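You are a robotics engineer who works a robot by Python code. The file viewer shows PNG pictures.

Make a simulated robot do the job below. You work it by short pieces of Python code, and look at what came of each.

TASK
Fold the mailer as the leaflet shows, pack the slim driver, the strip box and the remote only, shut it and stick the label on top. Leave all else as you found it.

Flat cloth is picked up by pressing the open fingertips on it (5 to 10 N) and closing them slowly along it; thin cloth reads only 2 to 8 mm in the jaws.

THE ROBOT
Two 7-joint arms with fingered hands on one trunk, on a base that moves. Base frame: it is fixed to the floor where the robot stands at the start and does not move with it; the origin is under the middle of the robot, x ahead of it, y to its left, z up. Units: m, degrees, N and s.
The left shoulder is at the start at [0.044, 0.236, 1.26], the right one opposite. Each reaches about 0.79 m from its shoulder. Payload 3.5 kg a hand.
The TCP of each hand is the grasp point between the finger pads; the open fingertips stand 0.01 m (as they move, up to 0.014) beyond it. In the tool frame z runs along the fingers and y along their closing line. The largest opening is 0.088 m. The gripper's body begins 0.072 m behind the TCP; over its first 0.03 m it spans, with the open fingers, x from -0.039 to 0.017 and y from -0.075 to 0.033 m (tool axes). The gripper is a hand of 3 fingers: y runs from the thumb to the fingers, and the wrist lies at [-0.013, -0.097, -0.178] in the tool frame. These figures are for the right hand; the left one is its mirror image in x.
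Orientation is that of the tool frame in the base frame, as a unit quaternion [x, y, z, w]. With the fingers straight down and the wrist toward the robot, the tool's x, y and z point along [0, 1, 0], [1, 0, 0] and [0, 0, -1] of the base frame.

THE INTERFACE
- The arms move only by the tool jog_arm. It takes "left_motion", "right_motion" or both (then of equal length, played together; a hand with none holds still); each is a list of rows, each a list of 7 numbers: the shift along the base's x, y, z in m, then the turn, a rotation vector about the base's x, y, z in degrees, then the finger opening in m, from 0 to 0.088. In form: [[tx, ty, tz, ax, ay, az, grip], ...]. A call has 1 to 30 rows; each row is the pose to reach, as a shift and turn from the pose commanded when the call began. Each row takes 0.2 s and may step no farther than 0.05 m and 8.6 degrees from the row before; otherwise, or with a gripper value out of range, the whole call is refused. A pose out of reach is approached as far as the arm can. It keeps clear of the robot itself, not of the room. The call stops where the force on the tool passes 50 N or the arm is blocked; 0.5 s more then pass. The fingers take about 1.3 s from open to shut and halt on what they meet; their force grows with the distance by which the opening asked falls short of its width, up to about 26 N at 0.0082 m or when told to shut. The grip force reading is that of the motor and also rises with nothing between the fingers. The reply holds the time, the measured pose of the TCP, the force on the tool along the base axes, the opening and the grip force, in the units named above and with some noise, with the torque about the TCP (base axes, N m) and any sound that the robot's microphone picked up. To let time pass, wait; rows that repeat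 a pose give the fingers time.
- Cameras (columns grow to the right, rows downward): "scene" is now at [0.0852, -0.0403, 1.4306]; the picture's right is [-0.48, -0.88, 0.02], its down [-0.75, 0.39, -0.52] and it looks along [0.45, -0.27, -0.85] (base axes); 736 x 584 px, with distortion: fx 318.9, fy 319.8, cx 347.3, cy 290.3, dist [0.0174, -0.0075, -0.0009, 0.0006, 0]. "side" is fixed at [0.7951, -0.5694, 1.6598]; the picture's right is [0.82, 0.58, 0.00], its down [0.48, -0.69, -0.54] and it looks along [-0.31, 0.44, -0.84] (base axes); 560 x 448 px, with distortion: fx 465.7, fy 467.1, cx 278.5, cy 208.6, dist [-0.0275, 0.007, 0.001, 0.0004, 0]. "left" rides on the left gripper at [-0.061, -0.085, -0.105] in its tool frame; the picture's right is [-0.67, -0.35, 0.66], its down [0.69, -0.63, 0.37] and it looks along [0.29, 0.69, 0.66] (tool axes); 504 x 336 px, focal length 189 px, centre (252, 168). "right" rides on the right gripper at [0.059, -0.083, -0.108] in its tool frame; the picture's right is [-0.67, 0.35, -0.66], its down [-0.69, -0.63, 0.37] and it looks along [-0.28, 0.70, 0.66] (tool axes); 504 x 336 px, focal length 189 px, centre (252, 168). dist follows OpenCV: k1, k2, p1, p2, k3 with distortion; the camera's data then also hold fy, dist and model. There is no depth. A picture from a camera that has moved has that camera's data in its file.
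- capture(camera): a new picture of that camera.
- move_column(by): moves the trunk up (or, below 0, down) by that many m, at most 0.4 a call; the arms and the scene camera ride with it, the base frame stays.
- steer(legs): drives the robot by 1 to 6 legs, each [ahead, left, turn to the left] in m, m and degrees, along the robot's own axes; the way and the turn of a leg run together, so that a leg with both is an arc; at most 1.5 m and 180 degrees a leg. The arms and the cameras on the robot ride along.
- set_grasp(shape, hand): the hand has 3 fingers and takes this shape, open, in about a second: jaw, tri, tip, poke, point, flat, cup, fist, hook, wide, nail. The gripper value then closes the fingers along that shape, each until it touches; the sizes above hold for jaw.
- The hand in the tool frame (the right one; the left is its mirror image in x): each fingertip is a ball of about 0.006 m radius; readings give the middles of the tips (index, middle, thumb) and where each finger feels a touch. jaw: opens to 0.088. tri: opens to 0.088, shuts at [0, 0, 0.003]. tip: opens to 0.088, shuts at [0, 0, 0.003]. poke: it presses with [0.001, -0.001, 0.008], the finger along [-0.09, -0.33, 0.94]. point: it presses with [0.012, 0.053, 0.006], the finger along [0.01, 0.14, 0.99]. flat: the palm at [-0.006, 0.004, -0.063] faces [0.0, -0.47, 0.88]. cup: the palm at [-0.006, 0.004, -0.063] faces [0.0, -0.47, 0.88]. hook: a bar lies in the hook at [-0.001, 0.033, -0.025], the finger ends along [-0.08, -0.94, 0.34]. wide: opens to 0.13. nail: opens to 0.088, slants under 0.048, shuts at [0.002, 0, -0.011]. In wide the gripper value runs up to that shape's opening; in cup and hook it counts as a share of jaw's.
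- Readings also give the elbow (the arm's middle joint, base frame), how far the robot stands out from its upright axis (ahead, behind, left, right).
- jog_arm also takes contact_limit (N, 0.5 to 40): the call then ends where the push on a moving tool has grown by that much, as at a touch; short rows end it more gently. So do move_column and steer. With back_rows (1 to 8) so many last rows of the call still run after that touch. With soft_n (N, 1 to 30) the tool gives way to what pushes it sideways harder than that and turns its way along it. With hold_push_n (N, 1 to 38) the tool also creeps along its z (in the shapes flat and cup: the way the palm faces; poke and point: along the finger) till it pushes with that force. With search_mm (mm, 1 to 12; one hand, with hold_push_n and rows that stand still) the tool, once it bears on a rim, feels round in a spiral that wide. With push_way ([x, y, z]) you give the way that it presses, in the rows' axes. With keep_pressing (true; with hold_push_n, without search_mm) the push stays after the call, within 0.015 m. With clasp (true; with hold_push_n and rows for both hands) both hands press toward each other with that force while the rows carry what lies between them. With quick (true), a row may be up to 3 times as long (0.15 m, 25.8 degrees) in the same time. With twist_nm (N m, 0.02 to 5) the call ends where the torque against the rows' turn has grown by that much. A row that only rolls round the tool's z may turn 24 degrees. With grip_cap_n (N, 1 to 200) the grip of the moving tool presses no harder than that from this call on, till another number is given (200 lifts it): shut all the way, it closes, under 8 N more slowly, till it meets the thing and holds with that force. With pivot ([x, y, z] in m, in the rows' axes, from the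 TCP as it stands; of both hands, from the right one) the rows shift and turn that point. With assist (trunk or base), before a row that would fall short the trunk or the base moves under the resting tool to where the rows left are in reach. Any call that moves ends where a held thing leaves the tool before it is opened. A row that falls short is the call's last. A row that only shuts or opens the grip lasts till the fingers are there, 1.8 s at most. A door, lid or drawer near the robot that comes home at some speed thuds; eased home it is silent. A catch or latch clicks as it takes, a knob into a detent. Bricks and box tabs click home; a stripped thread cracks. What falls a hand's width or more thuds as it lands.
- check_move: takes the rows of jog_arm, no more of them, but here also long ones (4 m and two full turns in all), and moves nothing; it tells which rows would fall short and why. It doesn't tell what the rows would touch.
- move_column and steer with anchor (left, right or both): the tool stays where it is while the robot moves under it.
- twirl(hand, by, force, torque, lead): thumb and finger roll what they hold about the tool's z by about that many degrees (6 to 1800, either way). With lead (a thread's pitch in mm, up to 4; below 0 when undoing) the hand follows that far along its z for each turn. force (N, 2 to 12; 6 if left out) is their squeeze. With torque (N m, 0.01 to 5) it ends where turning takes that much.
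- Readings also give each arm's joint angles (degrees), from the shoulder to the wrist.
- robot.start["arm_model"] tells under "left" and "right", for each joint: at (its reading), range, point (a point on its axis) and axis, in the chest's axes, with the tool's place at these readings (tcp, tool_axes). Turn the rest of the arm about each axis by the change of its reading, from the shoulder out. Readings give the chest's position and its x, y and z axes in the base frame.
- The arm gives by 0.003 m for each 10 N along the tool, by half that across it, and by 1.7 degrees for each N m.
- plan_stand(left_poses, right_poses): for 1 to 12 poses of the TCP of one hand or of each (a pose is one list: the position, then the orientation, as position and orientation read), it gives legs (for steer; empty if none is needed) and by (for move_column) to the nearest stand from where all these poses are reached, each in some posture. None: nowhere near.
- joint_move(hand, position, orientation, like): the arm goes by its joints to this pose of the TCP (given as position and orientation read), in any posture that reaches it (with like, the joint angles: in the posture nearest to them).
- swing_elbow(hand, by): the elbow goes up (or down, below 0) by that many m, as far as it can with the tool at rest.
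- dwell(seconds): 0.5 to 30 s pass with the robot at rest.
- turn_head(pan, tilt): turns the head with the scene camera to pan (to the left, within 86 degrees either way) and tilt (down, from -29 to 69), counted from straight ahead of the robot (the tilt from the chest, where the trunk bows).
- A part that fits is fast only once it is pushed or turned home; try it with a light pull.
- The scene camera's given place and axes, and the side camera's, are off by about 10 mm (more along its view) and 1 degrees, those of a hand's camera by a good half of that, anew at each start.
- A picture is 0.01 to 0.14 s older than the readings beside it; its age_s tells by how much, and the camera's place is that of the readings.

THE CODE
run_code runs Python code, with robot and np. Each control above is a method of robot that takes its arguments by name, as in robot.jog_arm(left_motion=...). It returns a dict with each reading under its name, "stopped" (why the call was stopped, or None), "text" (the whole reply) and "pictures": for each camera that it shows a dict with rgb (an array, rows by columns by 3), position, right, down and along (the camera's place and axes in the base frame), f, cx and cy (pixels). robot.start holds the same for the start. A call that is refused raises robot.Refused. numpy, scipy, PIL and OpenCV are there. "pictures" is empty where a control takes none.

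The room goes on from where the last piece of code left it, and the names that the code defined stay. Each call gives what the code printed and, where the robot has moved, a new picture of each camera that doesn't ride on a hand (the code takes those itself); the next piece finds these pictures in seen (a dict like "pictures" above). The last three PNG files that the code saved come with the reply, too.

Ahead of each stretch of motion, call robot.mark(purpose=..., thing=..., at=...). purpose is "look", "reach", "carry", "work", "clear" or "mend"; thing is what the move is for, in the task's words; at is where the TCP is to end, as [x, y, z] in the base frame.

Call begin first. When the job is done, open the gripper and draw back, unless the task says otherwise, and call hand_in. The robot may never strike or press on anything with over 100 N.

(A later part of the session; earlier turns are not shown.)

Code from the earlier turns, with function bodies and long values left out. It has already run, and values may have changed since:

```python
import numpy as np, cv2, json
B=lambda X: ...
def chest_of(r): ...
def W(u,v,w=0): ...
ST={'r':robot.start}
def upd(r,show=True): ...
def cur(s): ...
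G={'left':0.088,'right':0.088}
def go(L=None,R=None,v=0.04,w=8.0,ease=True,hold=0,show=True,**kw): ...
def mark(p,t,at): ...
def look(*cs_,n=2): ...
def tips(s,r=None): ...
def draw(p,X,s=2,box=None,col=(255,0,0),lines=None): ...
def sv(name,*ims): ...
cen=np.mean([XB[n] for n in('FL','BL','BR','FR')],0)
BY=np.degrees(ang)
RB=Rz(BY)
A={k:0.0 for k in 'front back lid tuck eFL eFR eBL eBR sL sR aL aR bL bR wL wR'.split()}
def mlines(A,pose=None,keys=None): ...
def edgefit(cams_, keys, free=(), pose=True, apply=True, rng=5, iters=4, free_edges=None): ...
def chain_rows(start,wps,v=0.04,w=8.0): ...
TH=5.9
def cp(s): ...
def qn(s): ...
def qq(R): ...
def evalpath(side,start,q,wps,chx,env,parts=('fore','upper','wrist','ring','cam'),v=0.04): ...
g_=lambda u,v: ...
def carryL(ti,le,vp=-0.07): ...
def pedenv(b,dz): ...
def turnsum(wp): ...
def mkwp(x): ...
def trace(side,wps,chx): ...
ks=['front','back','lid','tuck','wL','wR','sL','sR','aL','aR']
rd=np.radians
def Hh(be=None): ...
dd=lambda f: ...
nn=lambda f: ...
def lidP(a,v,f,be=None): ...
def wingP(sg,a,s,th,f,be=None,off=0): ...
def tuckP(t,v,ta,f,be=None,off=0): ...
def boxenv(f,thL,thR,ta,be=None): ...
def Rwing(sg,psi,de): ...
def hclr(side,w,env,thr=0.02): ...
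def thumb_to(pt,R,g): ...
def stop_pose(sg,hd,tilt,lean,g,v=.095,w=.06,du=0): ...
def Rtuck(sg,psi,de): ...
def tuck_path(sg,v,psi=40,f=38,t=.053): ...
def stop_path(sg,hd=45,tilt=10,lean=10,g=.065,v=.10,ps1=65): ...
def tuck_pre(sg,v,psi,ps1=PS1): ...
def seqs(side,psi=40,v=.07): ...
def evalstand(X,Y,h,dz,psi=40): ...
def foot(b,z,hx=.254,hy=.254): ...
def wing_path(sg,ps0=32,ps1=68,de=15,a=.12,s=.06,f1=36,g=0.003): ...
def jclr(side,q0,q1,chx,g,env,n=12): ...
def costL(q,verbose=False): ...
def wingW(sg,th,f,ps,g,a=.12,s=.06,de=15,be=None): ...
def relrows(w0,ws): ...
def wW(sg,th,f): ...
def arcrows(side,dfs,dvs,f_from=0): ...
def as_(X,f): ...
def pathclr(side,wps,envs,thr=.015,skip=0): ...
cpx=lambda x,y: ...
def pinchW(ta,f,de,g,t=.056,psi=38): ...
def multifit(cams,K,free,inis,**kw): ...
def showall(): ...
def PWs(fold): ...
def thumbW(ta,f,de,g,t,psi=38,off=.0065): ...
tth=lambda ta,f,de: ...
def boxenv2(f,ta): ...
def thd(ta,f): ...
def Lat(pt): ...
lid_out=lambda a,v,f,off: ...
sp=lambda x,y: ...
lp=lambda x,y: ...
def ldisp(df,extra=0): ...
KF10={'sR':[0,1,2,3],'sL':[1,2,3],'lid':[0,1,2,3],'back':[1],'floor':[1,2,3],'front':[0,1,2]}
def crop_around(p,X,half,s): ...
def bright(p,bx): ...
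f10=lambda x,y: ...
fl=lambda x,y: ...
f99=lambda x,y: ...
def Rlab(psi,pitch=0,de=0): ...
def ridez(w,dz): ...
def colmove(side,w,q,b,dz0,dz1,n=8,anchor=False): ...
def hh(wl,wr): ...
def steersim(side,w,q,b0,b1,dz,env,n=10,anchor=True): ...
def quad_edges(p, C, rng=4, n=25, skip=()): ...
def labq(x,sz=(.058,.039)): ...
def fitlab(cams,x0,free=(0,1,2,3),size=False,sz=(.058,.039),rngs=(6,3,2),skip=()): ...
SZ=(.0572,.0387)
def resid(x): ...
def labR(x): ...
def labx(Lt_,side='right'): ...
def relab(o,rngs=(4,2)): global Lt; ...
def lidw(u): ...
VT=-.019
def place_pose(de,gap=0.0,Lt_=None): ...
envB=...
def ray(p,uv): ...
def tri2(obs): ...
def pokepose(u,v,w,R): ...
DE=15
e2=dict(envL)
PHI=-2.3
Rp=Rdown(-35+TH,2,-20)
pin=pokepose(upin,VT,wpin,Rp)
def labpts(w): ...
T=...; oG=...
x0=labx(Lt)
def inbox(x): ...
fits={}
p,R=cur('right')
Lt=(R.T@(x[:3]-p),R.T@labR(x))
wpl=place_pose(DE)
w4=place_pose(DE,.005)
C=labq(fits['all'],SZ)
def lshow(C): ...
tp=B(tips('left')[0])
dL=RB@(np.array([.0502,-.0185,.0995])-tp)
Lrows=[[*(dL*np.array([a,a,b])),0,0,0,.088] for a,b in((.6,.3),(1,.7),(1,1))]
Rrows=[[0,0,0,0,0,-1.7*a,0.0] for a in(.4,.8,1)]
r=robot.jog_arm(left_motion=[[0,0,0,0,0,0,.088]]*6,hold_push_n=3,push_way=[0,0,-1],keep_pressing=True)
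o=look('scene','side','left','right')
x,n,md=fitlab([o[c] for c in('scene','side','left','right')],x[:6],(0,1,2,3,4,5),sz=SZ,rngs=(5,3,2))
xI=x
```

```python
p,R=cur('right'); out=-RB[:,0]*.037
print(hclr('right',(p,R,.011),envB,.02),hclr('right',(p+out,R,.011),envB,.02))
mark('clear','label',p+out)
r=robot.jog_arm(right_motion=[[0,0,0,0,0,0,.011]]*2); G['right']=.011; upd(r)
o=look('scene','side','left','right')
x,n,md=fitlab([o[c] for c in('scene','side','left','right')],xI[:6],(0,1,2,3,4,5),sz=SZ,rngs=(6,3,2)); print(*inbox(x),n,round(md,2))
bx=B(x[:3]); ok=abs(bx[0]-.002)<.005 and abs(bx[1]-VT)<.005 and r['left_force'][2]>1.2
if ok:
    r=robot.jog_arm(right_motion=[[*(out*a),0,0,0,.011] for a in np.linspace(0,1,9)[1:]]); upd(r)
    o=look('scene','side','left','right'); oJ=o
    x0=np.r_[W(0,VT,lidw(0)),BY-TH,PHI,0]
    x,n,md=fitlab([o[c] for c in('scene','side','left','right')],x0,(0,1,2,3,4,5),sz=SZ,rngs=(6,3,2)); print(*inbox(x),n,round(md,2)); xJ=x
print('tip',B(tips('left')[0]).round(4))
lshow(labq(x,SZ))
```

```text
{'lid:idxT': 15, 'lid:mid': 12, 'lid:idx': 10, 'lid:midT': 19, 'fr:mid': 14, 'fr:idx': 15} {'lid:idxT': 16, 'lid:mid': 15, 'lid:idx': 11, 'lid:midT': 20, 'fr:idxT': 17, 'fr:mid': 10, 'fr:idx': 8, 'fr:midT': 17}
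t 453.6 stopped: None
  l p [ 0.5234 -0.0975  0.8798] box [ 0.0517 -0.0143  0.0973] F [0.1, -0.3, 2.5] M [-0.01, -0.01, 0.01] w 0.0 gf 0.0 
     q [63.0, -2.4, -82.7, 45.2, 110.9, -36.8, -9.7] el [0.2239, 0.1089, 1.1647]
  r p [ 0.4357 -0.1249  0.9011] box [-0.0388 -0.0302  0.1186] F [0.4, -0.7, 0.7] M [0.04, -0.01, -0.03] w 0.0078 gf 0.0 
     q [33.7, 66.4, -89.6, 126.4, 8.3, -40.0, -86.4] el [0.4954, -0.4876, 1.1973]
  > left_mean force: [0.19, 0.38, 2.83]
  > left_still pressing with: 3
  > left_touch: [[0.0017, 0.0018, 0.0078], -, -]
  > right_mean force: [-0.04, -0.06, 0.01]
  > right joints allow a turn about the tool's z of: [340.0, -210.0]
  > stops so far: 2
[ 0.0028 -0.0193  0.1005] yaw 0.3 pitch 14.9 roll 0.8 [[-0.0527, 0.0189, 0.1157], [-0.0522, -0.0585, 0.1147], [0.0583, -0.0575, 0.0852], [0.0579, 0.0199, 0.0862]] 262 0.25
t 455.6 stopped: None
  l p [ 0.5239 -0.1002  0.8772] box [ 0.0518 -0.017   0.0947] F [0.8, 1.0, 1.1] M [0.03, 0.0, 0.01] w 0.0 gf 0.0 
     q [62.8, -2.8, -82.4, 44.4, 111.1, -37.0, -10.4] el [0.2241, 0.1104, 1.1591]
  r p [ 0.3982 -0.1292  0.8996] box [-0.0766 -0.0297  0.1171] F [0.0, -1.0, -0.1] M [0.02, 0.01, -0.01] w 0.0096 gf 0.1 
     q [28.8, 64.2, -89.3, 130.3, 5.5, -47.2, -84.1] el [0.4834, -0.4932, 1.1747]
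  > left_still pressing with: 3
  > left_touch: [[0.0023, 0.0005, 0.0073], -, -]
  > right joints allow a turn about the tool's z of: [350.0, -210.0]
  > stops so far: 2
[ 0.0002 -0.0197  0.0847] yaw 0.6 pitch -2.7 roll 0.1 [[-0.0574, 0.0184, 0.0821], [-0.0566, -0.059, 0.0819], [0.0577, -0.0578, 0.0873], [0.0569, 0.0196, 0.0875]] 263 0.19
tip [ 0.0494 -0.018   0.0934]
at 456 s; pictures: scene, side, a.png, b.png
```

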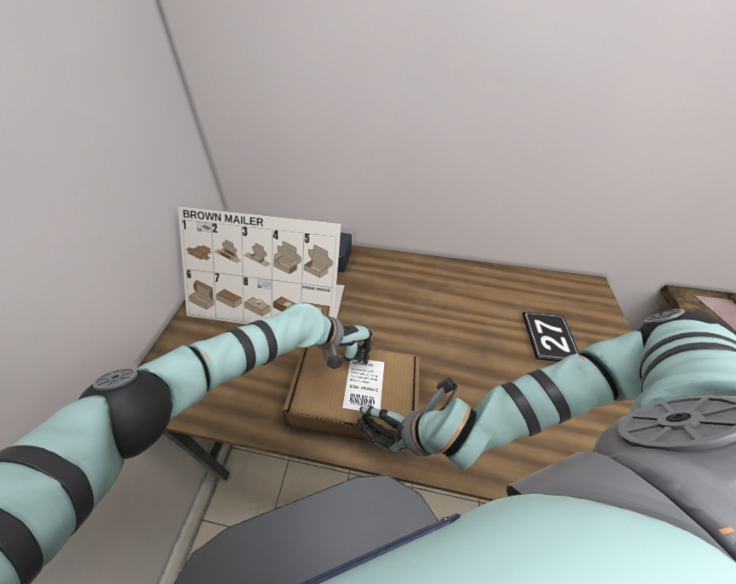

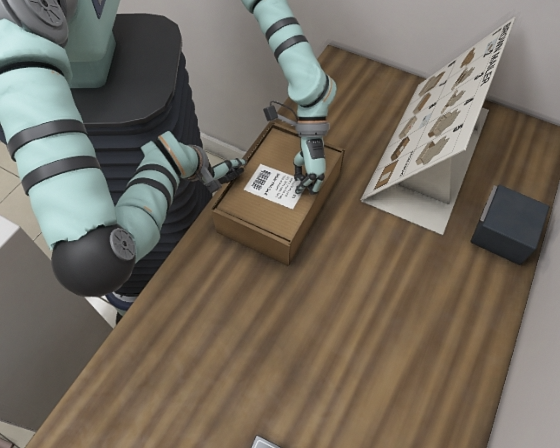

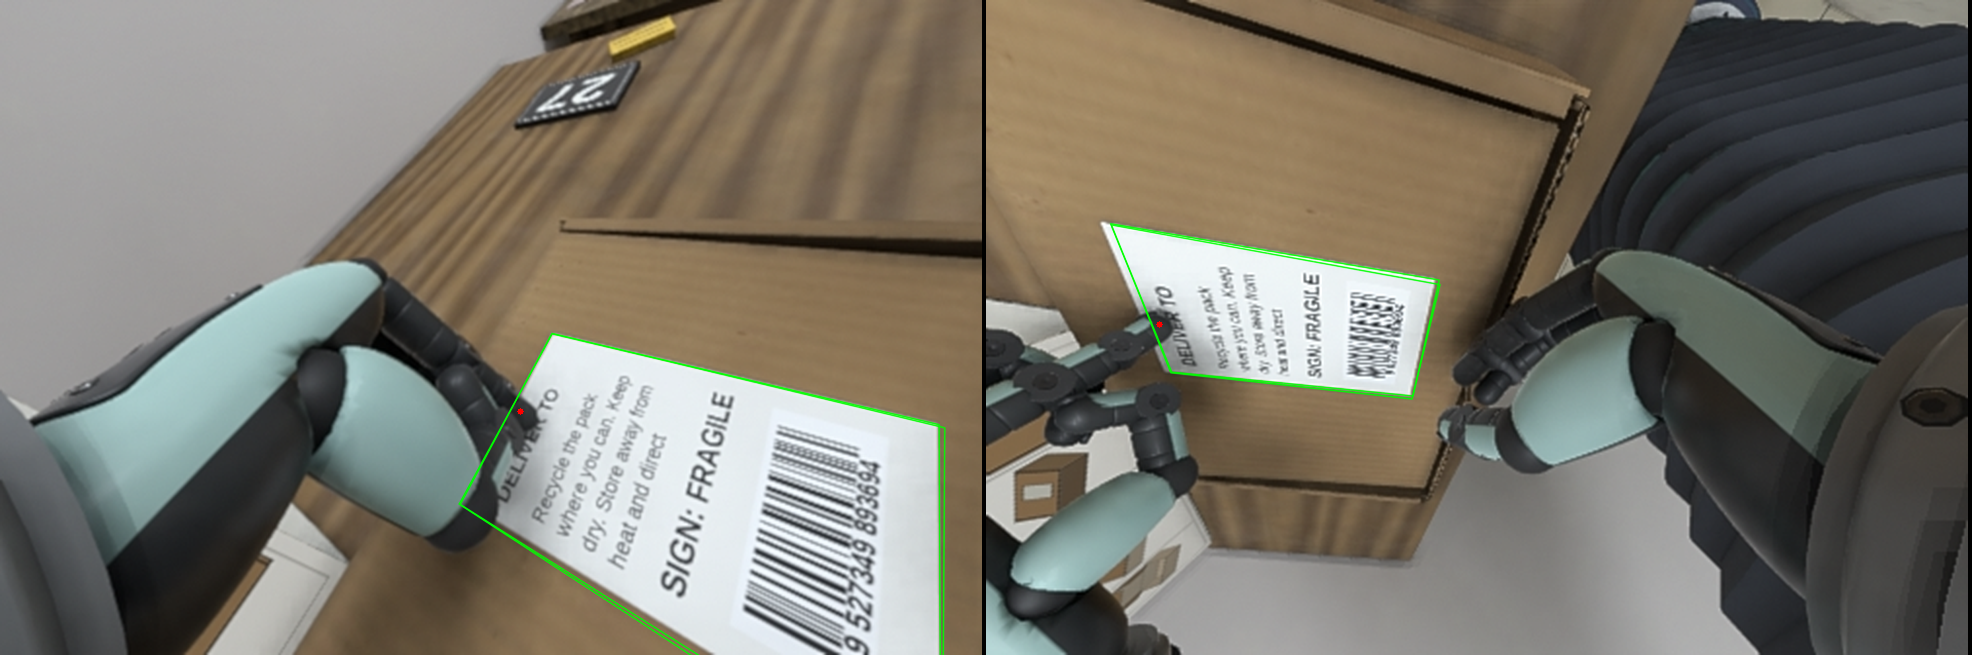

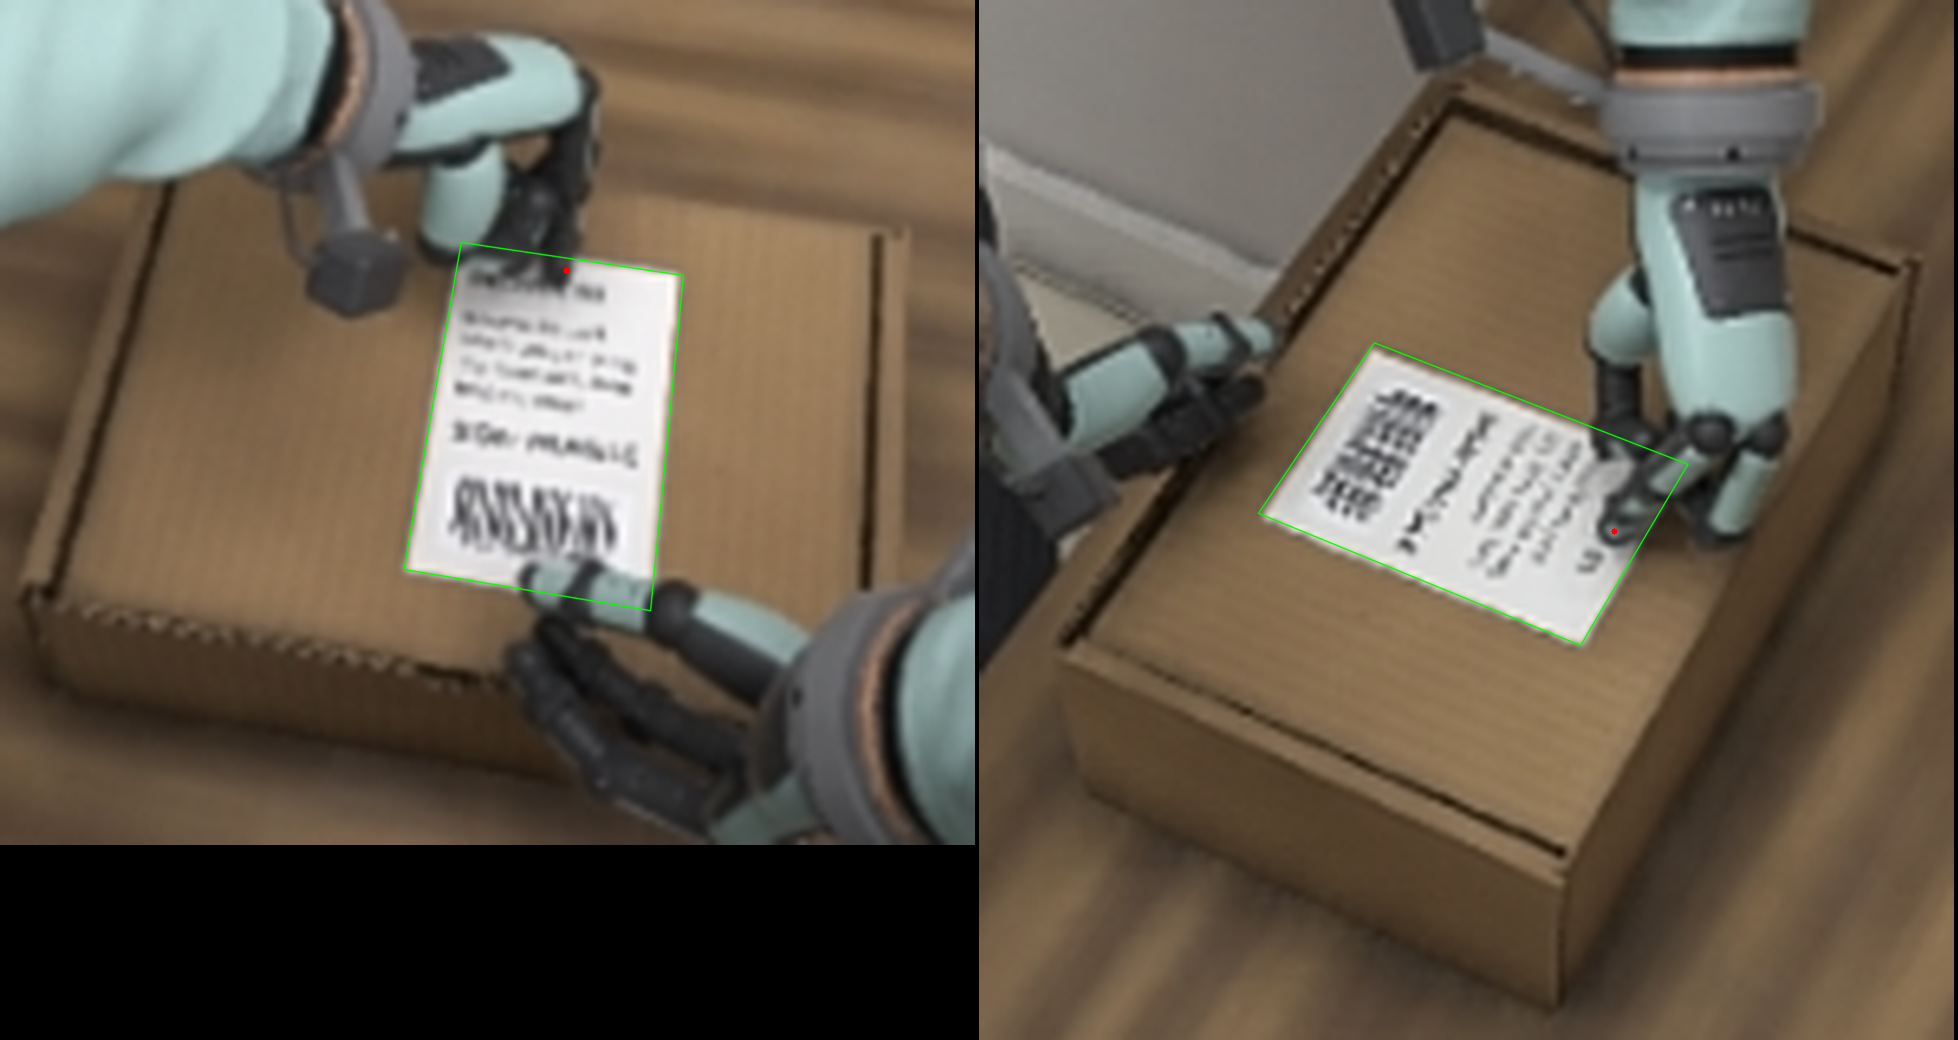

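```python
ch2=chest_of(ST['r']); w0=cp('right'); R=w0[1]
wps=[(W(-.068,-.06,.145),R,.015),(W(.01,-.20,.19),R,.06)]
w,q,i=evalpath('right',w0,qn('right'),wps,ch2,e2); print(np.round(q),i,pathclr('right',wps,{'':envB},.012))
wl=cp('left'); print(min(hh((wl[0],wl[1],0),x)[0] for x in chain_rows(w0,wps,v=.01)))
if i['jm']>3 and i['clr'][0]>30:
    mark('clear','label',wps[-1][0])
    r=go(R=wps,v=.03)
    mark('work','label (press it on)',cur('left')[0])
    r=robot.jog_arm(left_motion=[[0,0,0,0,0,0,.088]]*6,hold_push_n=9,push_way=[0,0,-1]); upd(r); print(r['text'][:1500])
    o=look('scene','side','left','right')
    x,n,md=fitlab([o[c] for c in('scene','side','left','right')],xJ[:6],(0,1,2,3,4,5),sz=SZ,rngs=(6,3,2)); print(*inbox(x),n,round(md,2))
    print('tip',B(tips('left')[0]).round(4)); lshow(labq(x,SZ))
```

```text
[ -1. 102. -56. 129. -25.  -0. -75.] {'jm': 7, 'miss': 0.0, 'clr': (60, 'ped3:ring'), 'dq': 23, 'ez': (1.21, 1.35)} {'fr:mid': (12, 0), 'fr:idx': (10, 0)}
80
t 458.0 stopped: None
  l p [ 0.5245 -0.0974  0.879 ] box [ 0.0528 -0.0143  0.0965] F [-1.8, 0.5, 3.4] M [-0.02, -0.04, -0.05] w 0.0 gf 0.1 
     q [62.9, -2.6, -82.3, 44.6, 111.1, -37.1, -10.2] el [0.2247, 0.1136, 1.1607]
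  r p [ 0.5049 -0.2878  0.9716] box [ 0.009  -0.2006  0.1891] F [-0.1, -0.3, 0.0] M [-0.02, -0.01, 0.0] w 0.0591 gf 0.0 
     q [-0.9, 102.4, -56.3, 129.6, -27.5, -0.9, -73.0] el [0.4304, -0.5932, 1.349]
  > left_still pressing with: 3
  > left_touch: [[0.0034, 0.0038, 0.0084], -, -]
  > right joints allow a turn about the tool's z of: [360.0, -220.0]
  > stops so far: 2
t 459.3 stopped: None
  l p [ 0.5245 -0.0978  0.8785] box [ 0.0527 -0.0147  0.096 ] F [1.1, -0.9, 7.0] M [-0.02, -0.03, 0.06] w 0.0 gf 0.0 
     q [62.7, -2.7, -82.1, 44.4, 111.1, -37.1, -10.7] el [0.2247, 0.1078, 1.1582]
  r p [ 0.5045 -0.2882  0.9716] box [ 0.0085 -0.201   0.1891] F [0.9, 0.0, -0.1] M [0.01, 0.03, 0.01] w 0.0591 gf 0.1 
     q [-1.0, 102.4, -56.3, 129.6, -27.5, -0.9, -73.0] el [0.4304, -0.5932, 1.349]
  > left_mean force: [0.21, -0.06, 7.55]
  > left_touch: [[0.0025, 0.0041, 0.0087], -, -]
  > right_mean force: [-0.08, 0.11, -0.17]
  > left joints allow a turn about the tool's z of: [10.0, 0.0]
  > stops so far: 2
time_s: 459.3
left_position: [0.5245, -0.0978, 0.8785]
left_orientation: [0.851, 0.495, -0.14, 0.105]
left_force: [1.1, -0.9, 7.0]
left_mean force: [0.21, -0.06, 7.55]
left_moment: [-0.02, -0.03, 0.06]
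left_width: 0.0
left_gripper_force: 0.0
left_shape: poke
left_fingertips: [[-0.0025, 0.0004, 0.0035], [0.0075, -0.0026, -0.0394], [-0.0048, -0.0014, -0.0352]]
left_touch: [[0.0025, 0.0041, 0.0087], -, -]
left_joint angles: [62.7, -2.7, -82.1, 44.4, 111.1, -37.1, -10.7]
left_elbow: [0.2247, 0.1078, 1.1582]
right_position: [0.5045, -0.2882, 0.9716]
right_orientation: [0.761, -0.238, 0.025, -0.602]
right_force: [0.9, 0.0, -0.1]
right_mean force: [-0.08, 0.11, -0.17]
right_moment: [0.01, 0.03, 0.01]
right_width: 0.0591
right_gripper_force: 0.1
right_shape: jaw
right_fingertips: [[0.0052, 0.0349, 0.0034], [-0.0089, 0.0362, 0.0029], [-0.0003, -0.0376, 0.0024]]
right_joint angles: [-1.0, 102.4, -56.3, 129.6, -27.5, -0.9, -73.0]
right_elbow: [0.4304, -0.5932, 1.349]
left joints allow a turn about the tool's z of: [10.0, 0.0]
trunk travel left (down, up): [-0.38, 0.074]
robot x, y, heading: [0.0895, -0.1754, 35.8]
stands out: [0.477, 0.264, 0.309, 0.61]
chest position: [0.0702, -0.1898, 1.3053]
chest axes: [[0.81, 0.5862, -0.0164], [-0.5862, 0.8101, 0.0017], [0.0143, 0.0082, 0.9999]]
head pan, tilt: [-20.0, 47.9]
stops so far: 2
[ 0.0009 -0.0193  0.0849] yaw 0.8 pitch -3.1 roll -0.4 [[-0.0567, 0.0186, 0.0815], [-0.0557, -0.0588, 0.082], [0.0586, -0.0572, 0.0882], [0.0575, 0.0202, 0.0877]] 300 0.27
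tip [ 0.051  -0.0178  0.0936]
at 459 s; pictures: scene, side, a.png, b.png
```

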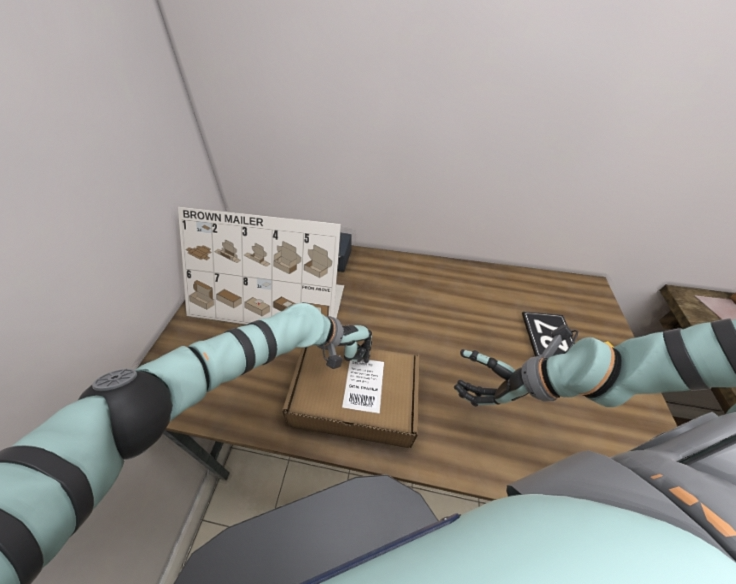

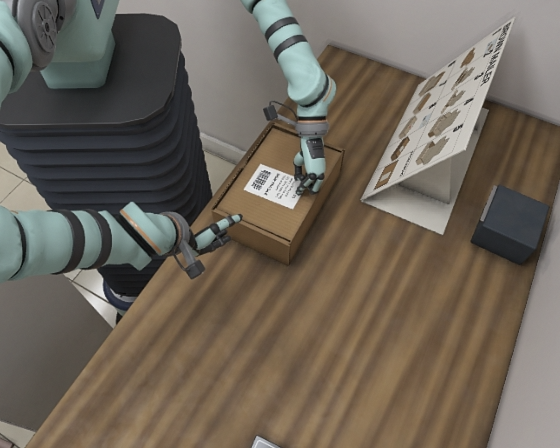

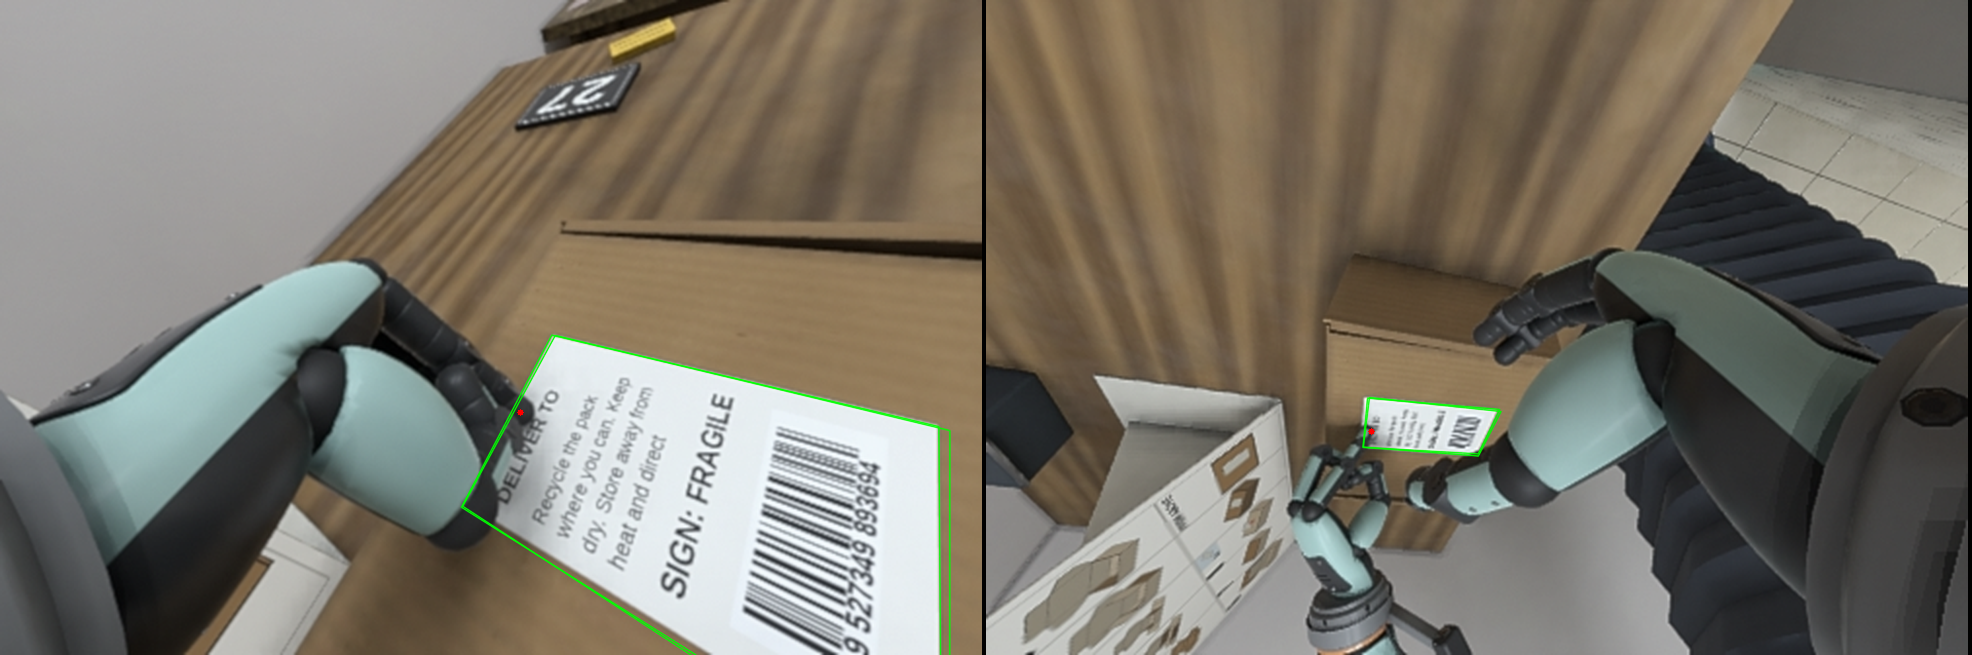

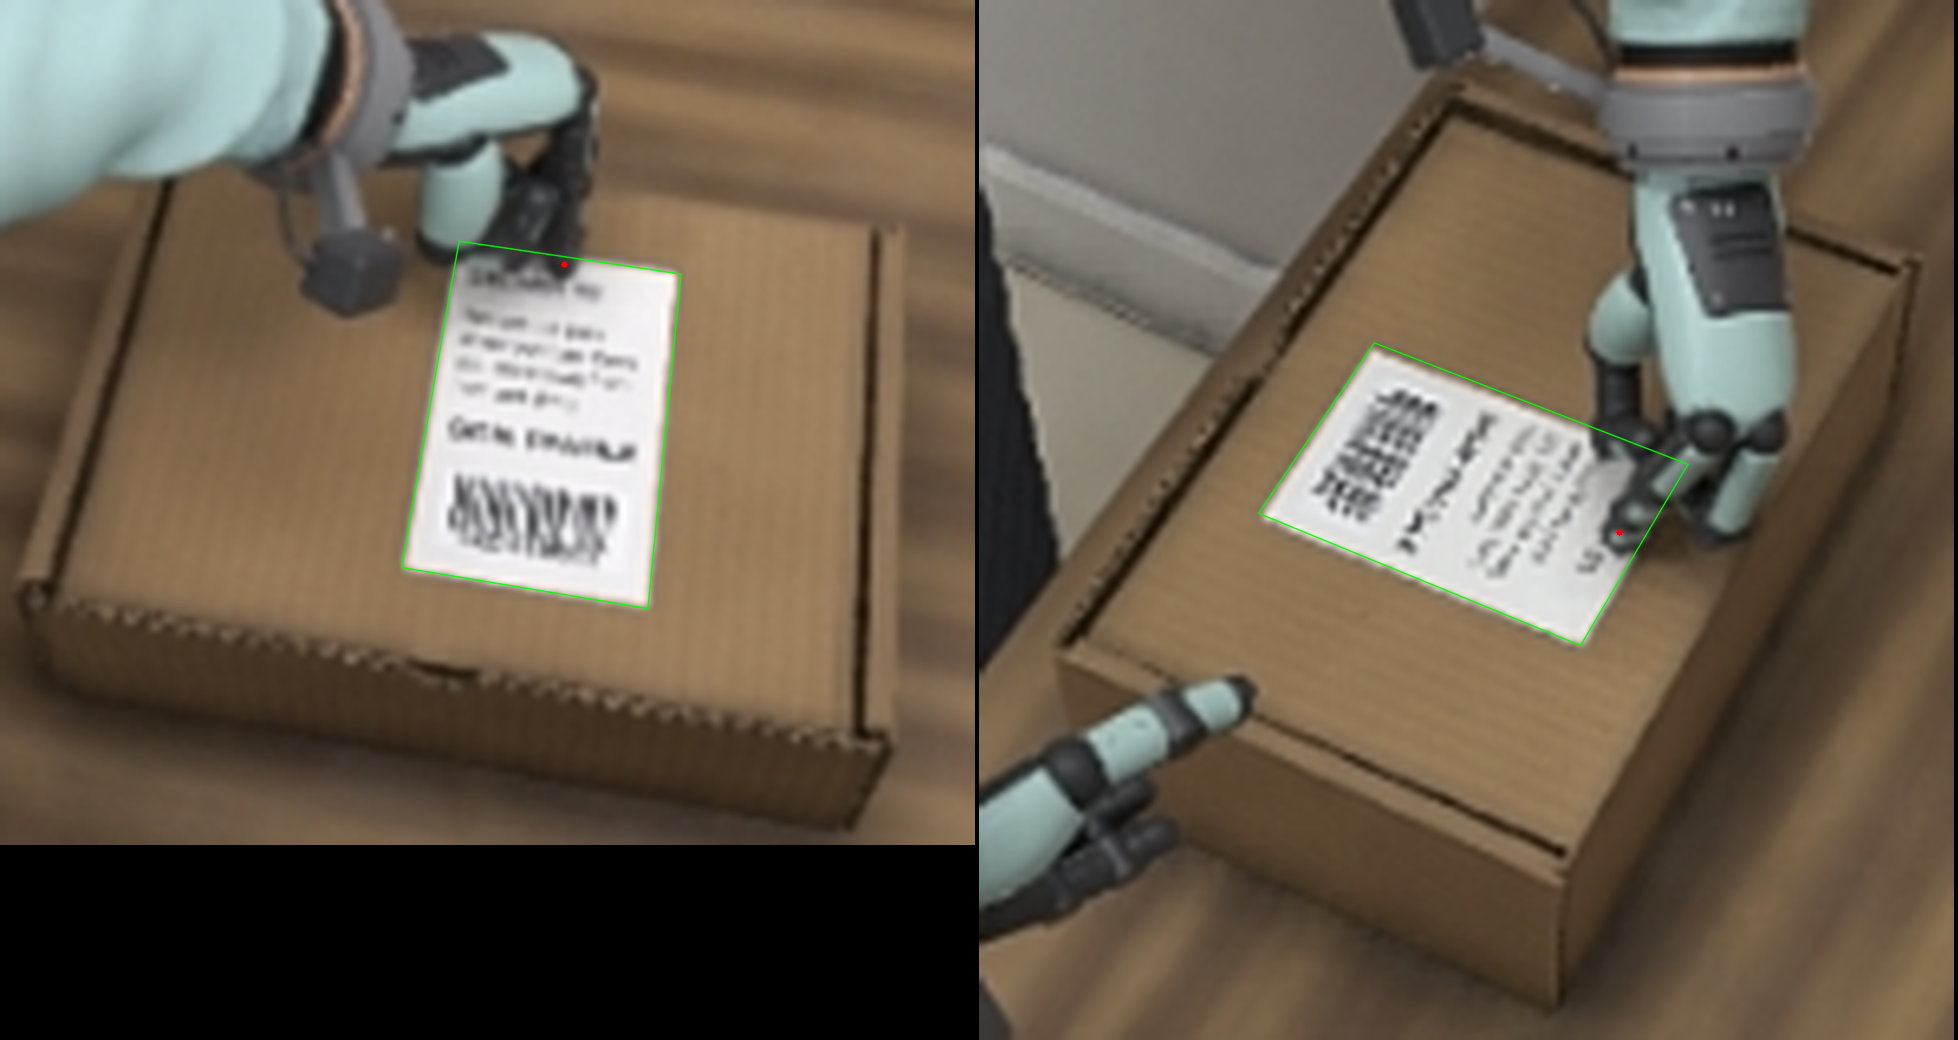

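```python
def ballw(u): return .0936-(.051-u)*np.tan(rd(2.8))
def hop(u,v,n=10,rows_=6):
    r_=ST['r']; F=r_['left_force'][2]; tp=B(tips('left')[0]); tp[2]=min(tp[2],ballw(tp[0])+.0005) if F>2 else tp[2]; tp[2]-=max(F,0)*.0003
    tgt=np.array([u,v,ballw(u)+.0005]); d=tgt-tp; L=np.linalg.norm(d[:2]); k=max(1,int(np.ceil(L/.035)))
    up=.009+max(F,0)*.0003
    rows=[np.array([0,0,up*.8])]+[np.array([d[0]*a,d[1]*a,up+d[2]*a*.5]) for a in np.linspace(0,1,k+1)[1:]]+[d+[0,0,.003],d]
    mark('work','label (press it on)',cur('left')[0]+RB@d)
    r=robot.jog_arm(left_motion=[[*(RB@x),0,0,0,.088] for x in rows]); upd(r,False); f0=r['left_force']
    if r['stopped']: print(r['stopped']); return r
    r=robot.jog_arm(left_motion=[[0,0,0,0,0,0,.088]]*rows_,hold_push_n=n,push_way=[0,0,-1]); upd(r,False)
    print('land',f0,'press',r['left_force'],r.get('left_mean force'),'tip',B(tips('left')[0]).round(4),r['stopped'],[l for l in r['text'].split('\n') if 'heard' in l or 'leant' in l]); return r
r=hop(0,-.0195,11,7)
o=look('scene','side','left','right'); oK=o
x,n,md=fitlab([o[c] for c in('scene','side','left','right')],xJ[:6],(0,1,2,3,4,5),sz=SZ,rngs=(6,3,2)); print(*inbox(x),n,round(md,2))
lshow(labq(x,SZ))
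```

```text
land [0.2, 0.0, 3.1] press [3.7, -0.4, 11.7] [2.34, -0.51, 9.47] tip [ 0.0009 -0.0196  0.093 ] None []
[-0.0001 -0.0183  0.0842] yaw 0.8 pitch -3.3 roll -0.0 [[-0.0577, 0.0195, 0.0809], [-0.0566, -0.0579, 0.0809], [0.0576, -0.0562, 0.0875], [0.0565, 0.0212, 0.0874]] 277 0.22
at 462 s; pictures: scene, side, a.png, b.png
```

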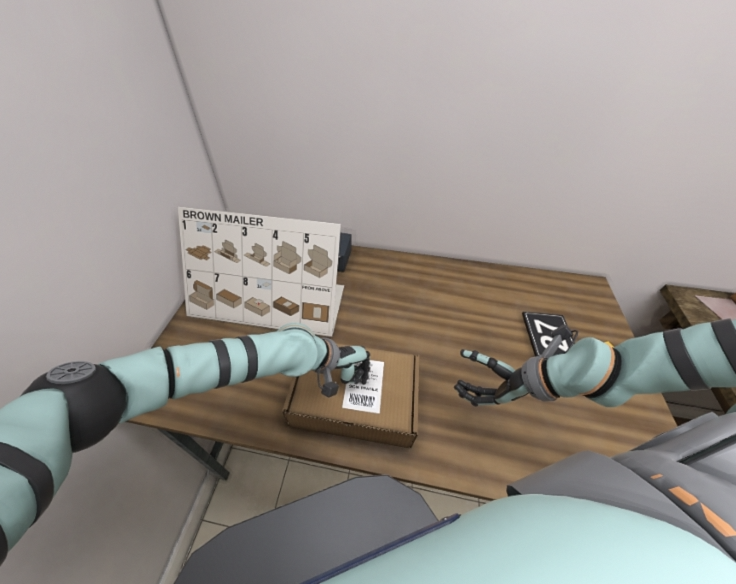

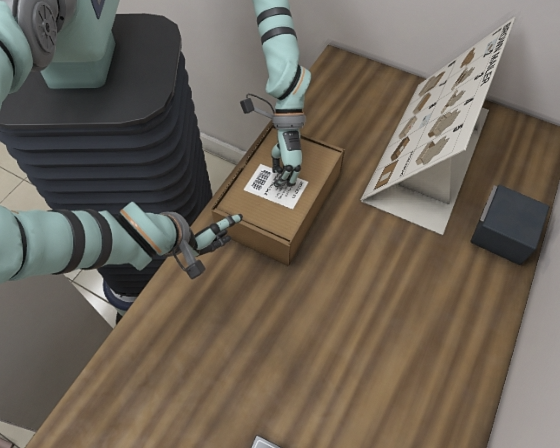

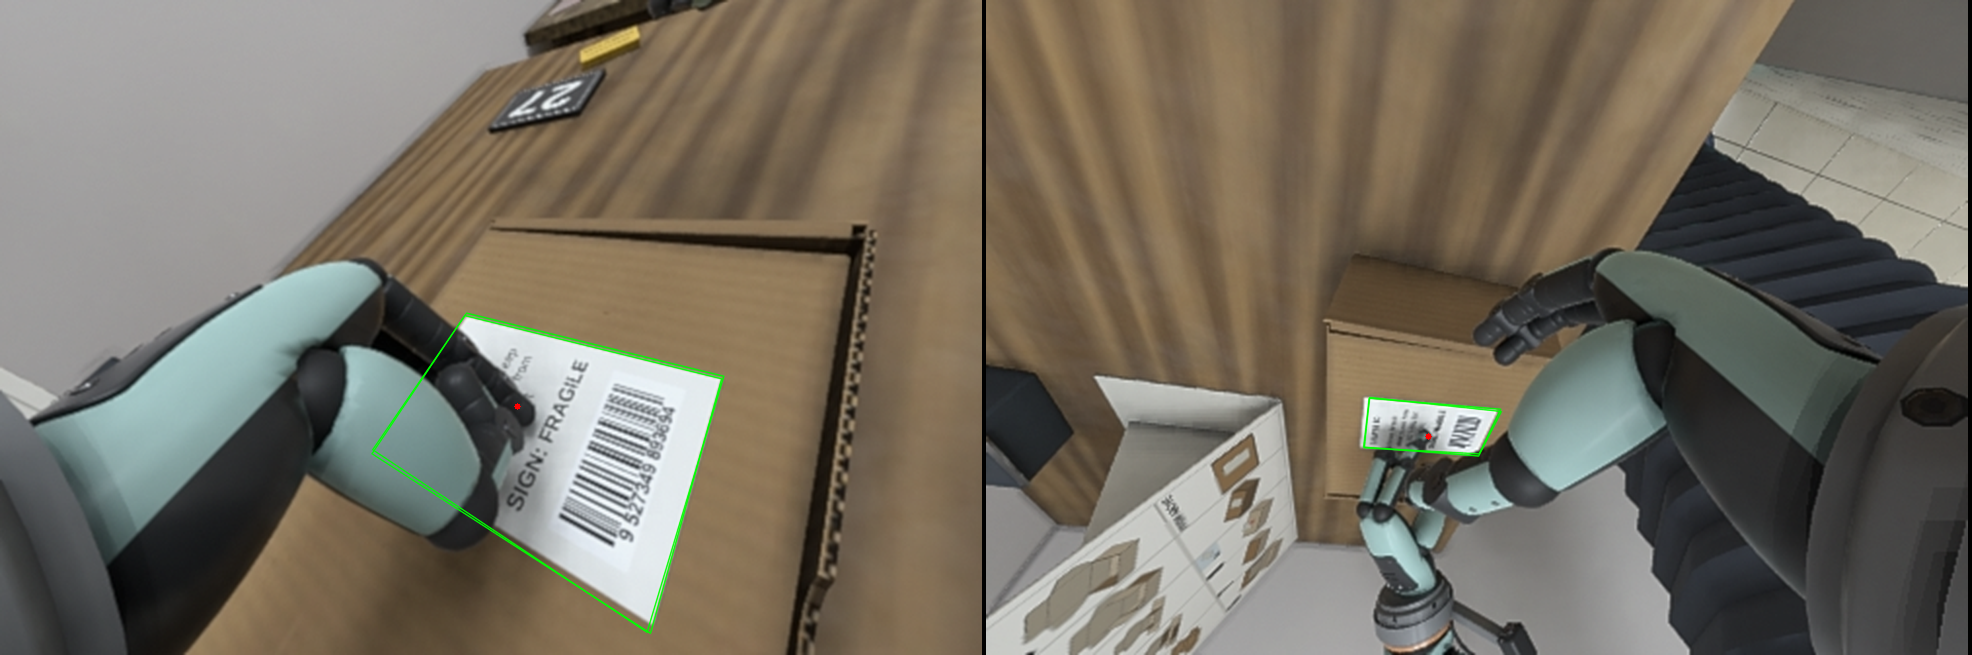

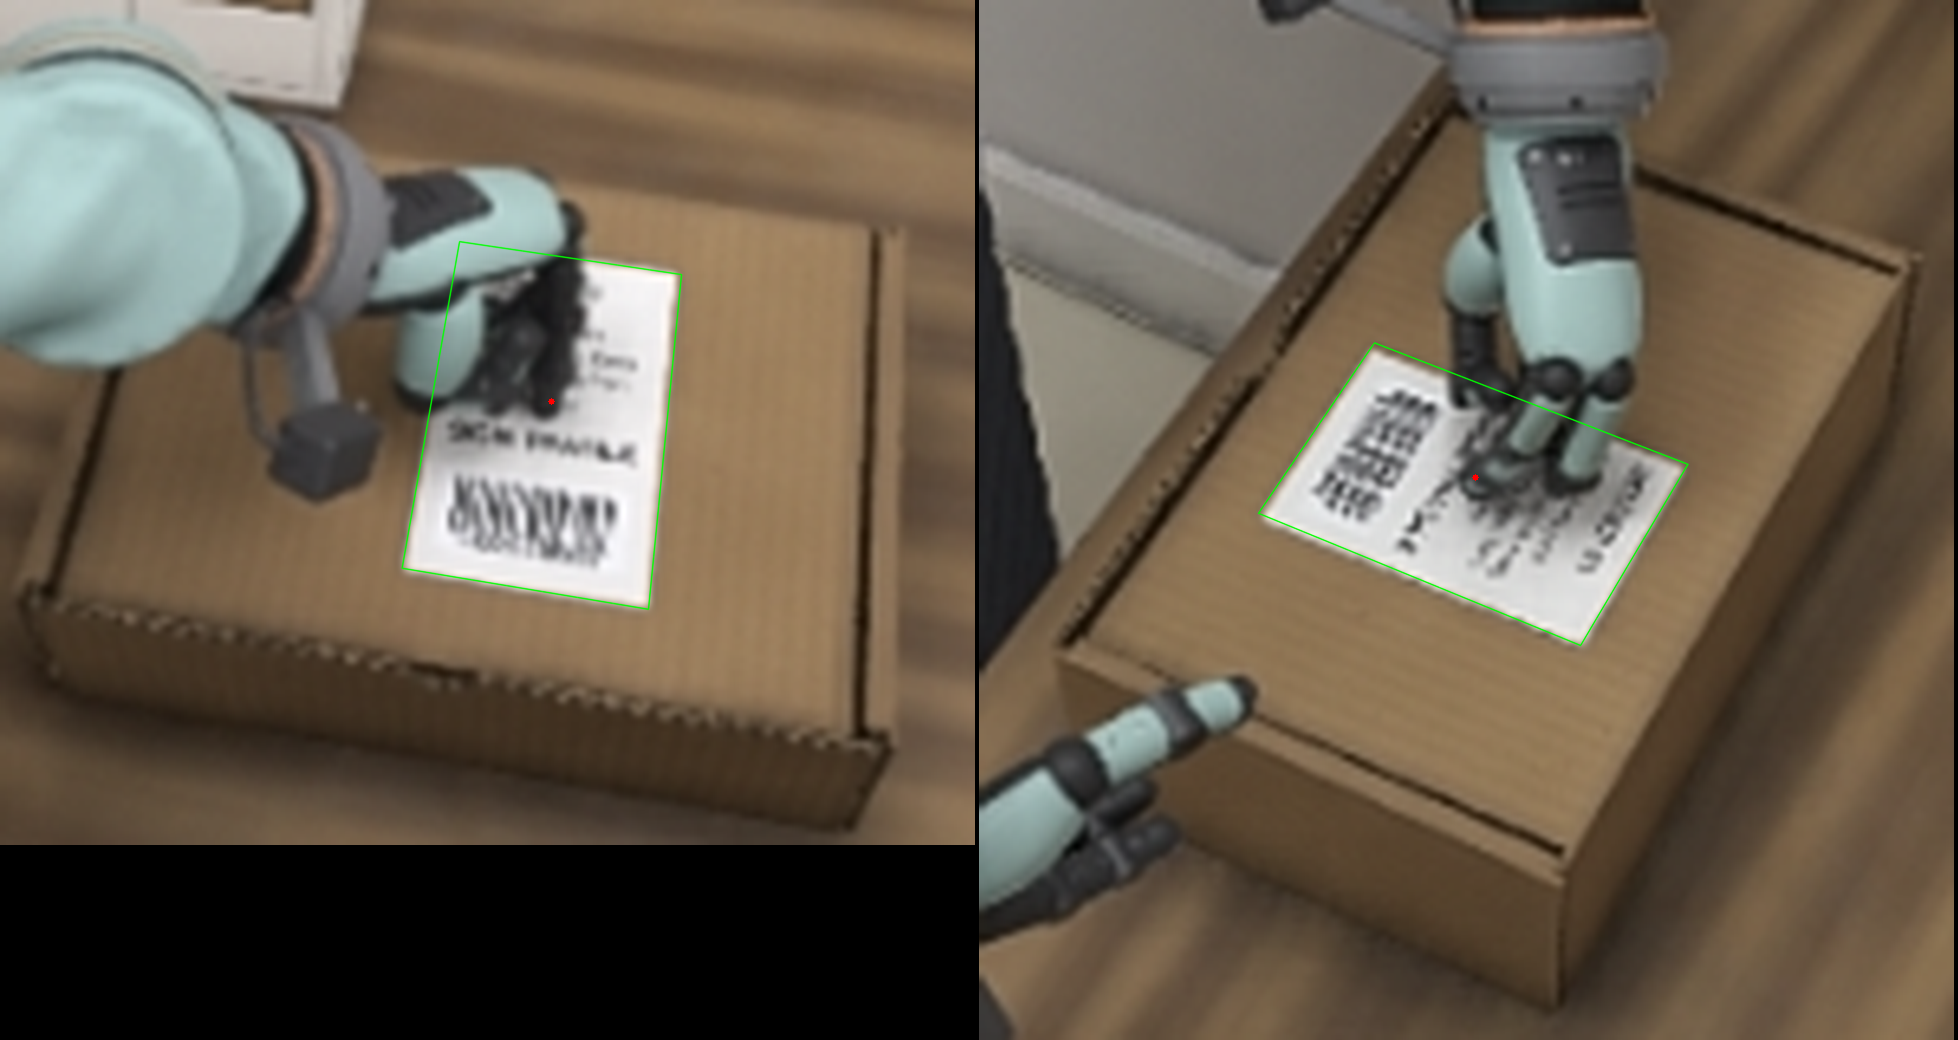

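```python
d=RB@np.array([.013,-.008,0])
mark('work','label (smooth it down)',W(.045,-.047,.095))
r=robot.jog_arm(left_motion=[[*(d*a),0,0,0,.088] for a in(.15,.4,.7,1)],hold_push_n=7,push_way=[0,0,-1]); upd(r); print('tip',B(tips('left')[0]).round(4))
o=look('scene','side','left','right'); oL=o
x,n,md=fitlab([o[c] for c in('scene','side','left','right')],xJ[:6],(0,1,2,3,4,5),sz=SZ,rngs=(6,3,2)); print(*inbox(x),n,round(md,2))
edgefit([o['side'],o['scene']],KF10,free=[],apply=False,rng=4); print(cen,BY)
lshow(labq(x,SZ))
```

```text
t 463.6 stopped: None
  l p [ 0.4882 -0.1129  0.8755] box [ 0.0148 -0.025   0.093 ] F [-1.4, -0.6, 4.9] M [0.01, 0.03, 0.01] w 0.0 gf 0.0 
     q [64.1, 3.6, -91.0, 60.2, 99.5, -28.9, 6.0] el [0.2166, 0.1384, 1.1642]
  r p [ 0.5047 -0.288   0.9716] box [ 0.0087 -0.2008  0.1891] F [-0.1, -0.4, -0.3] M [0.0, 0.0, -0.03] w 0.0591 gf 0.0 
     q [-1.0, 102.4, -56.2, 129.6, -27.5, -0.9, -73.0] el [0.4304, -0.5932, 1.349]
  > left_touch: [[0.0019, -0.0058, 0.0062], -, -]
  > left joints allow a turn about the tool's z of: [0.0, 0.0]
  > stops so far: 2
tip [ 0.008  -0.0239  0.094 ]
[ 0.0003 -0.0192  0.0851] yaw 0.6 pitch -3.3 roll -0.2 [[-0.0572, 0.0189, 0.0817], [-0.0563, -0.0585, 0.082], [0.0579, -0.0572, 0.0885], [0.057, 0.0202, 0.0882]] 278 0.17
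edgefit cen [ 0.4699 -0.0893  0.7825] yaw 7.23 {} n 500 med 0.43
[ 0.4703 -0.09    0.7825] 7.35190083792174
at 464 s; pictures: scene, side, a.png, b.png
```

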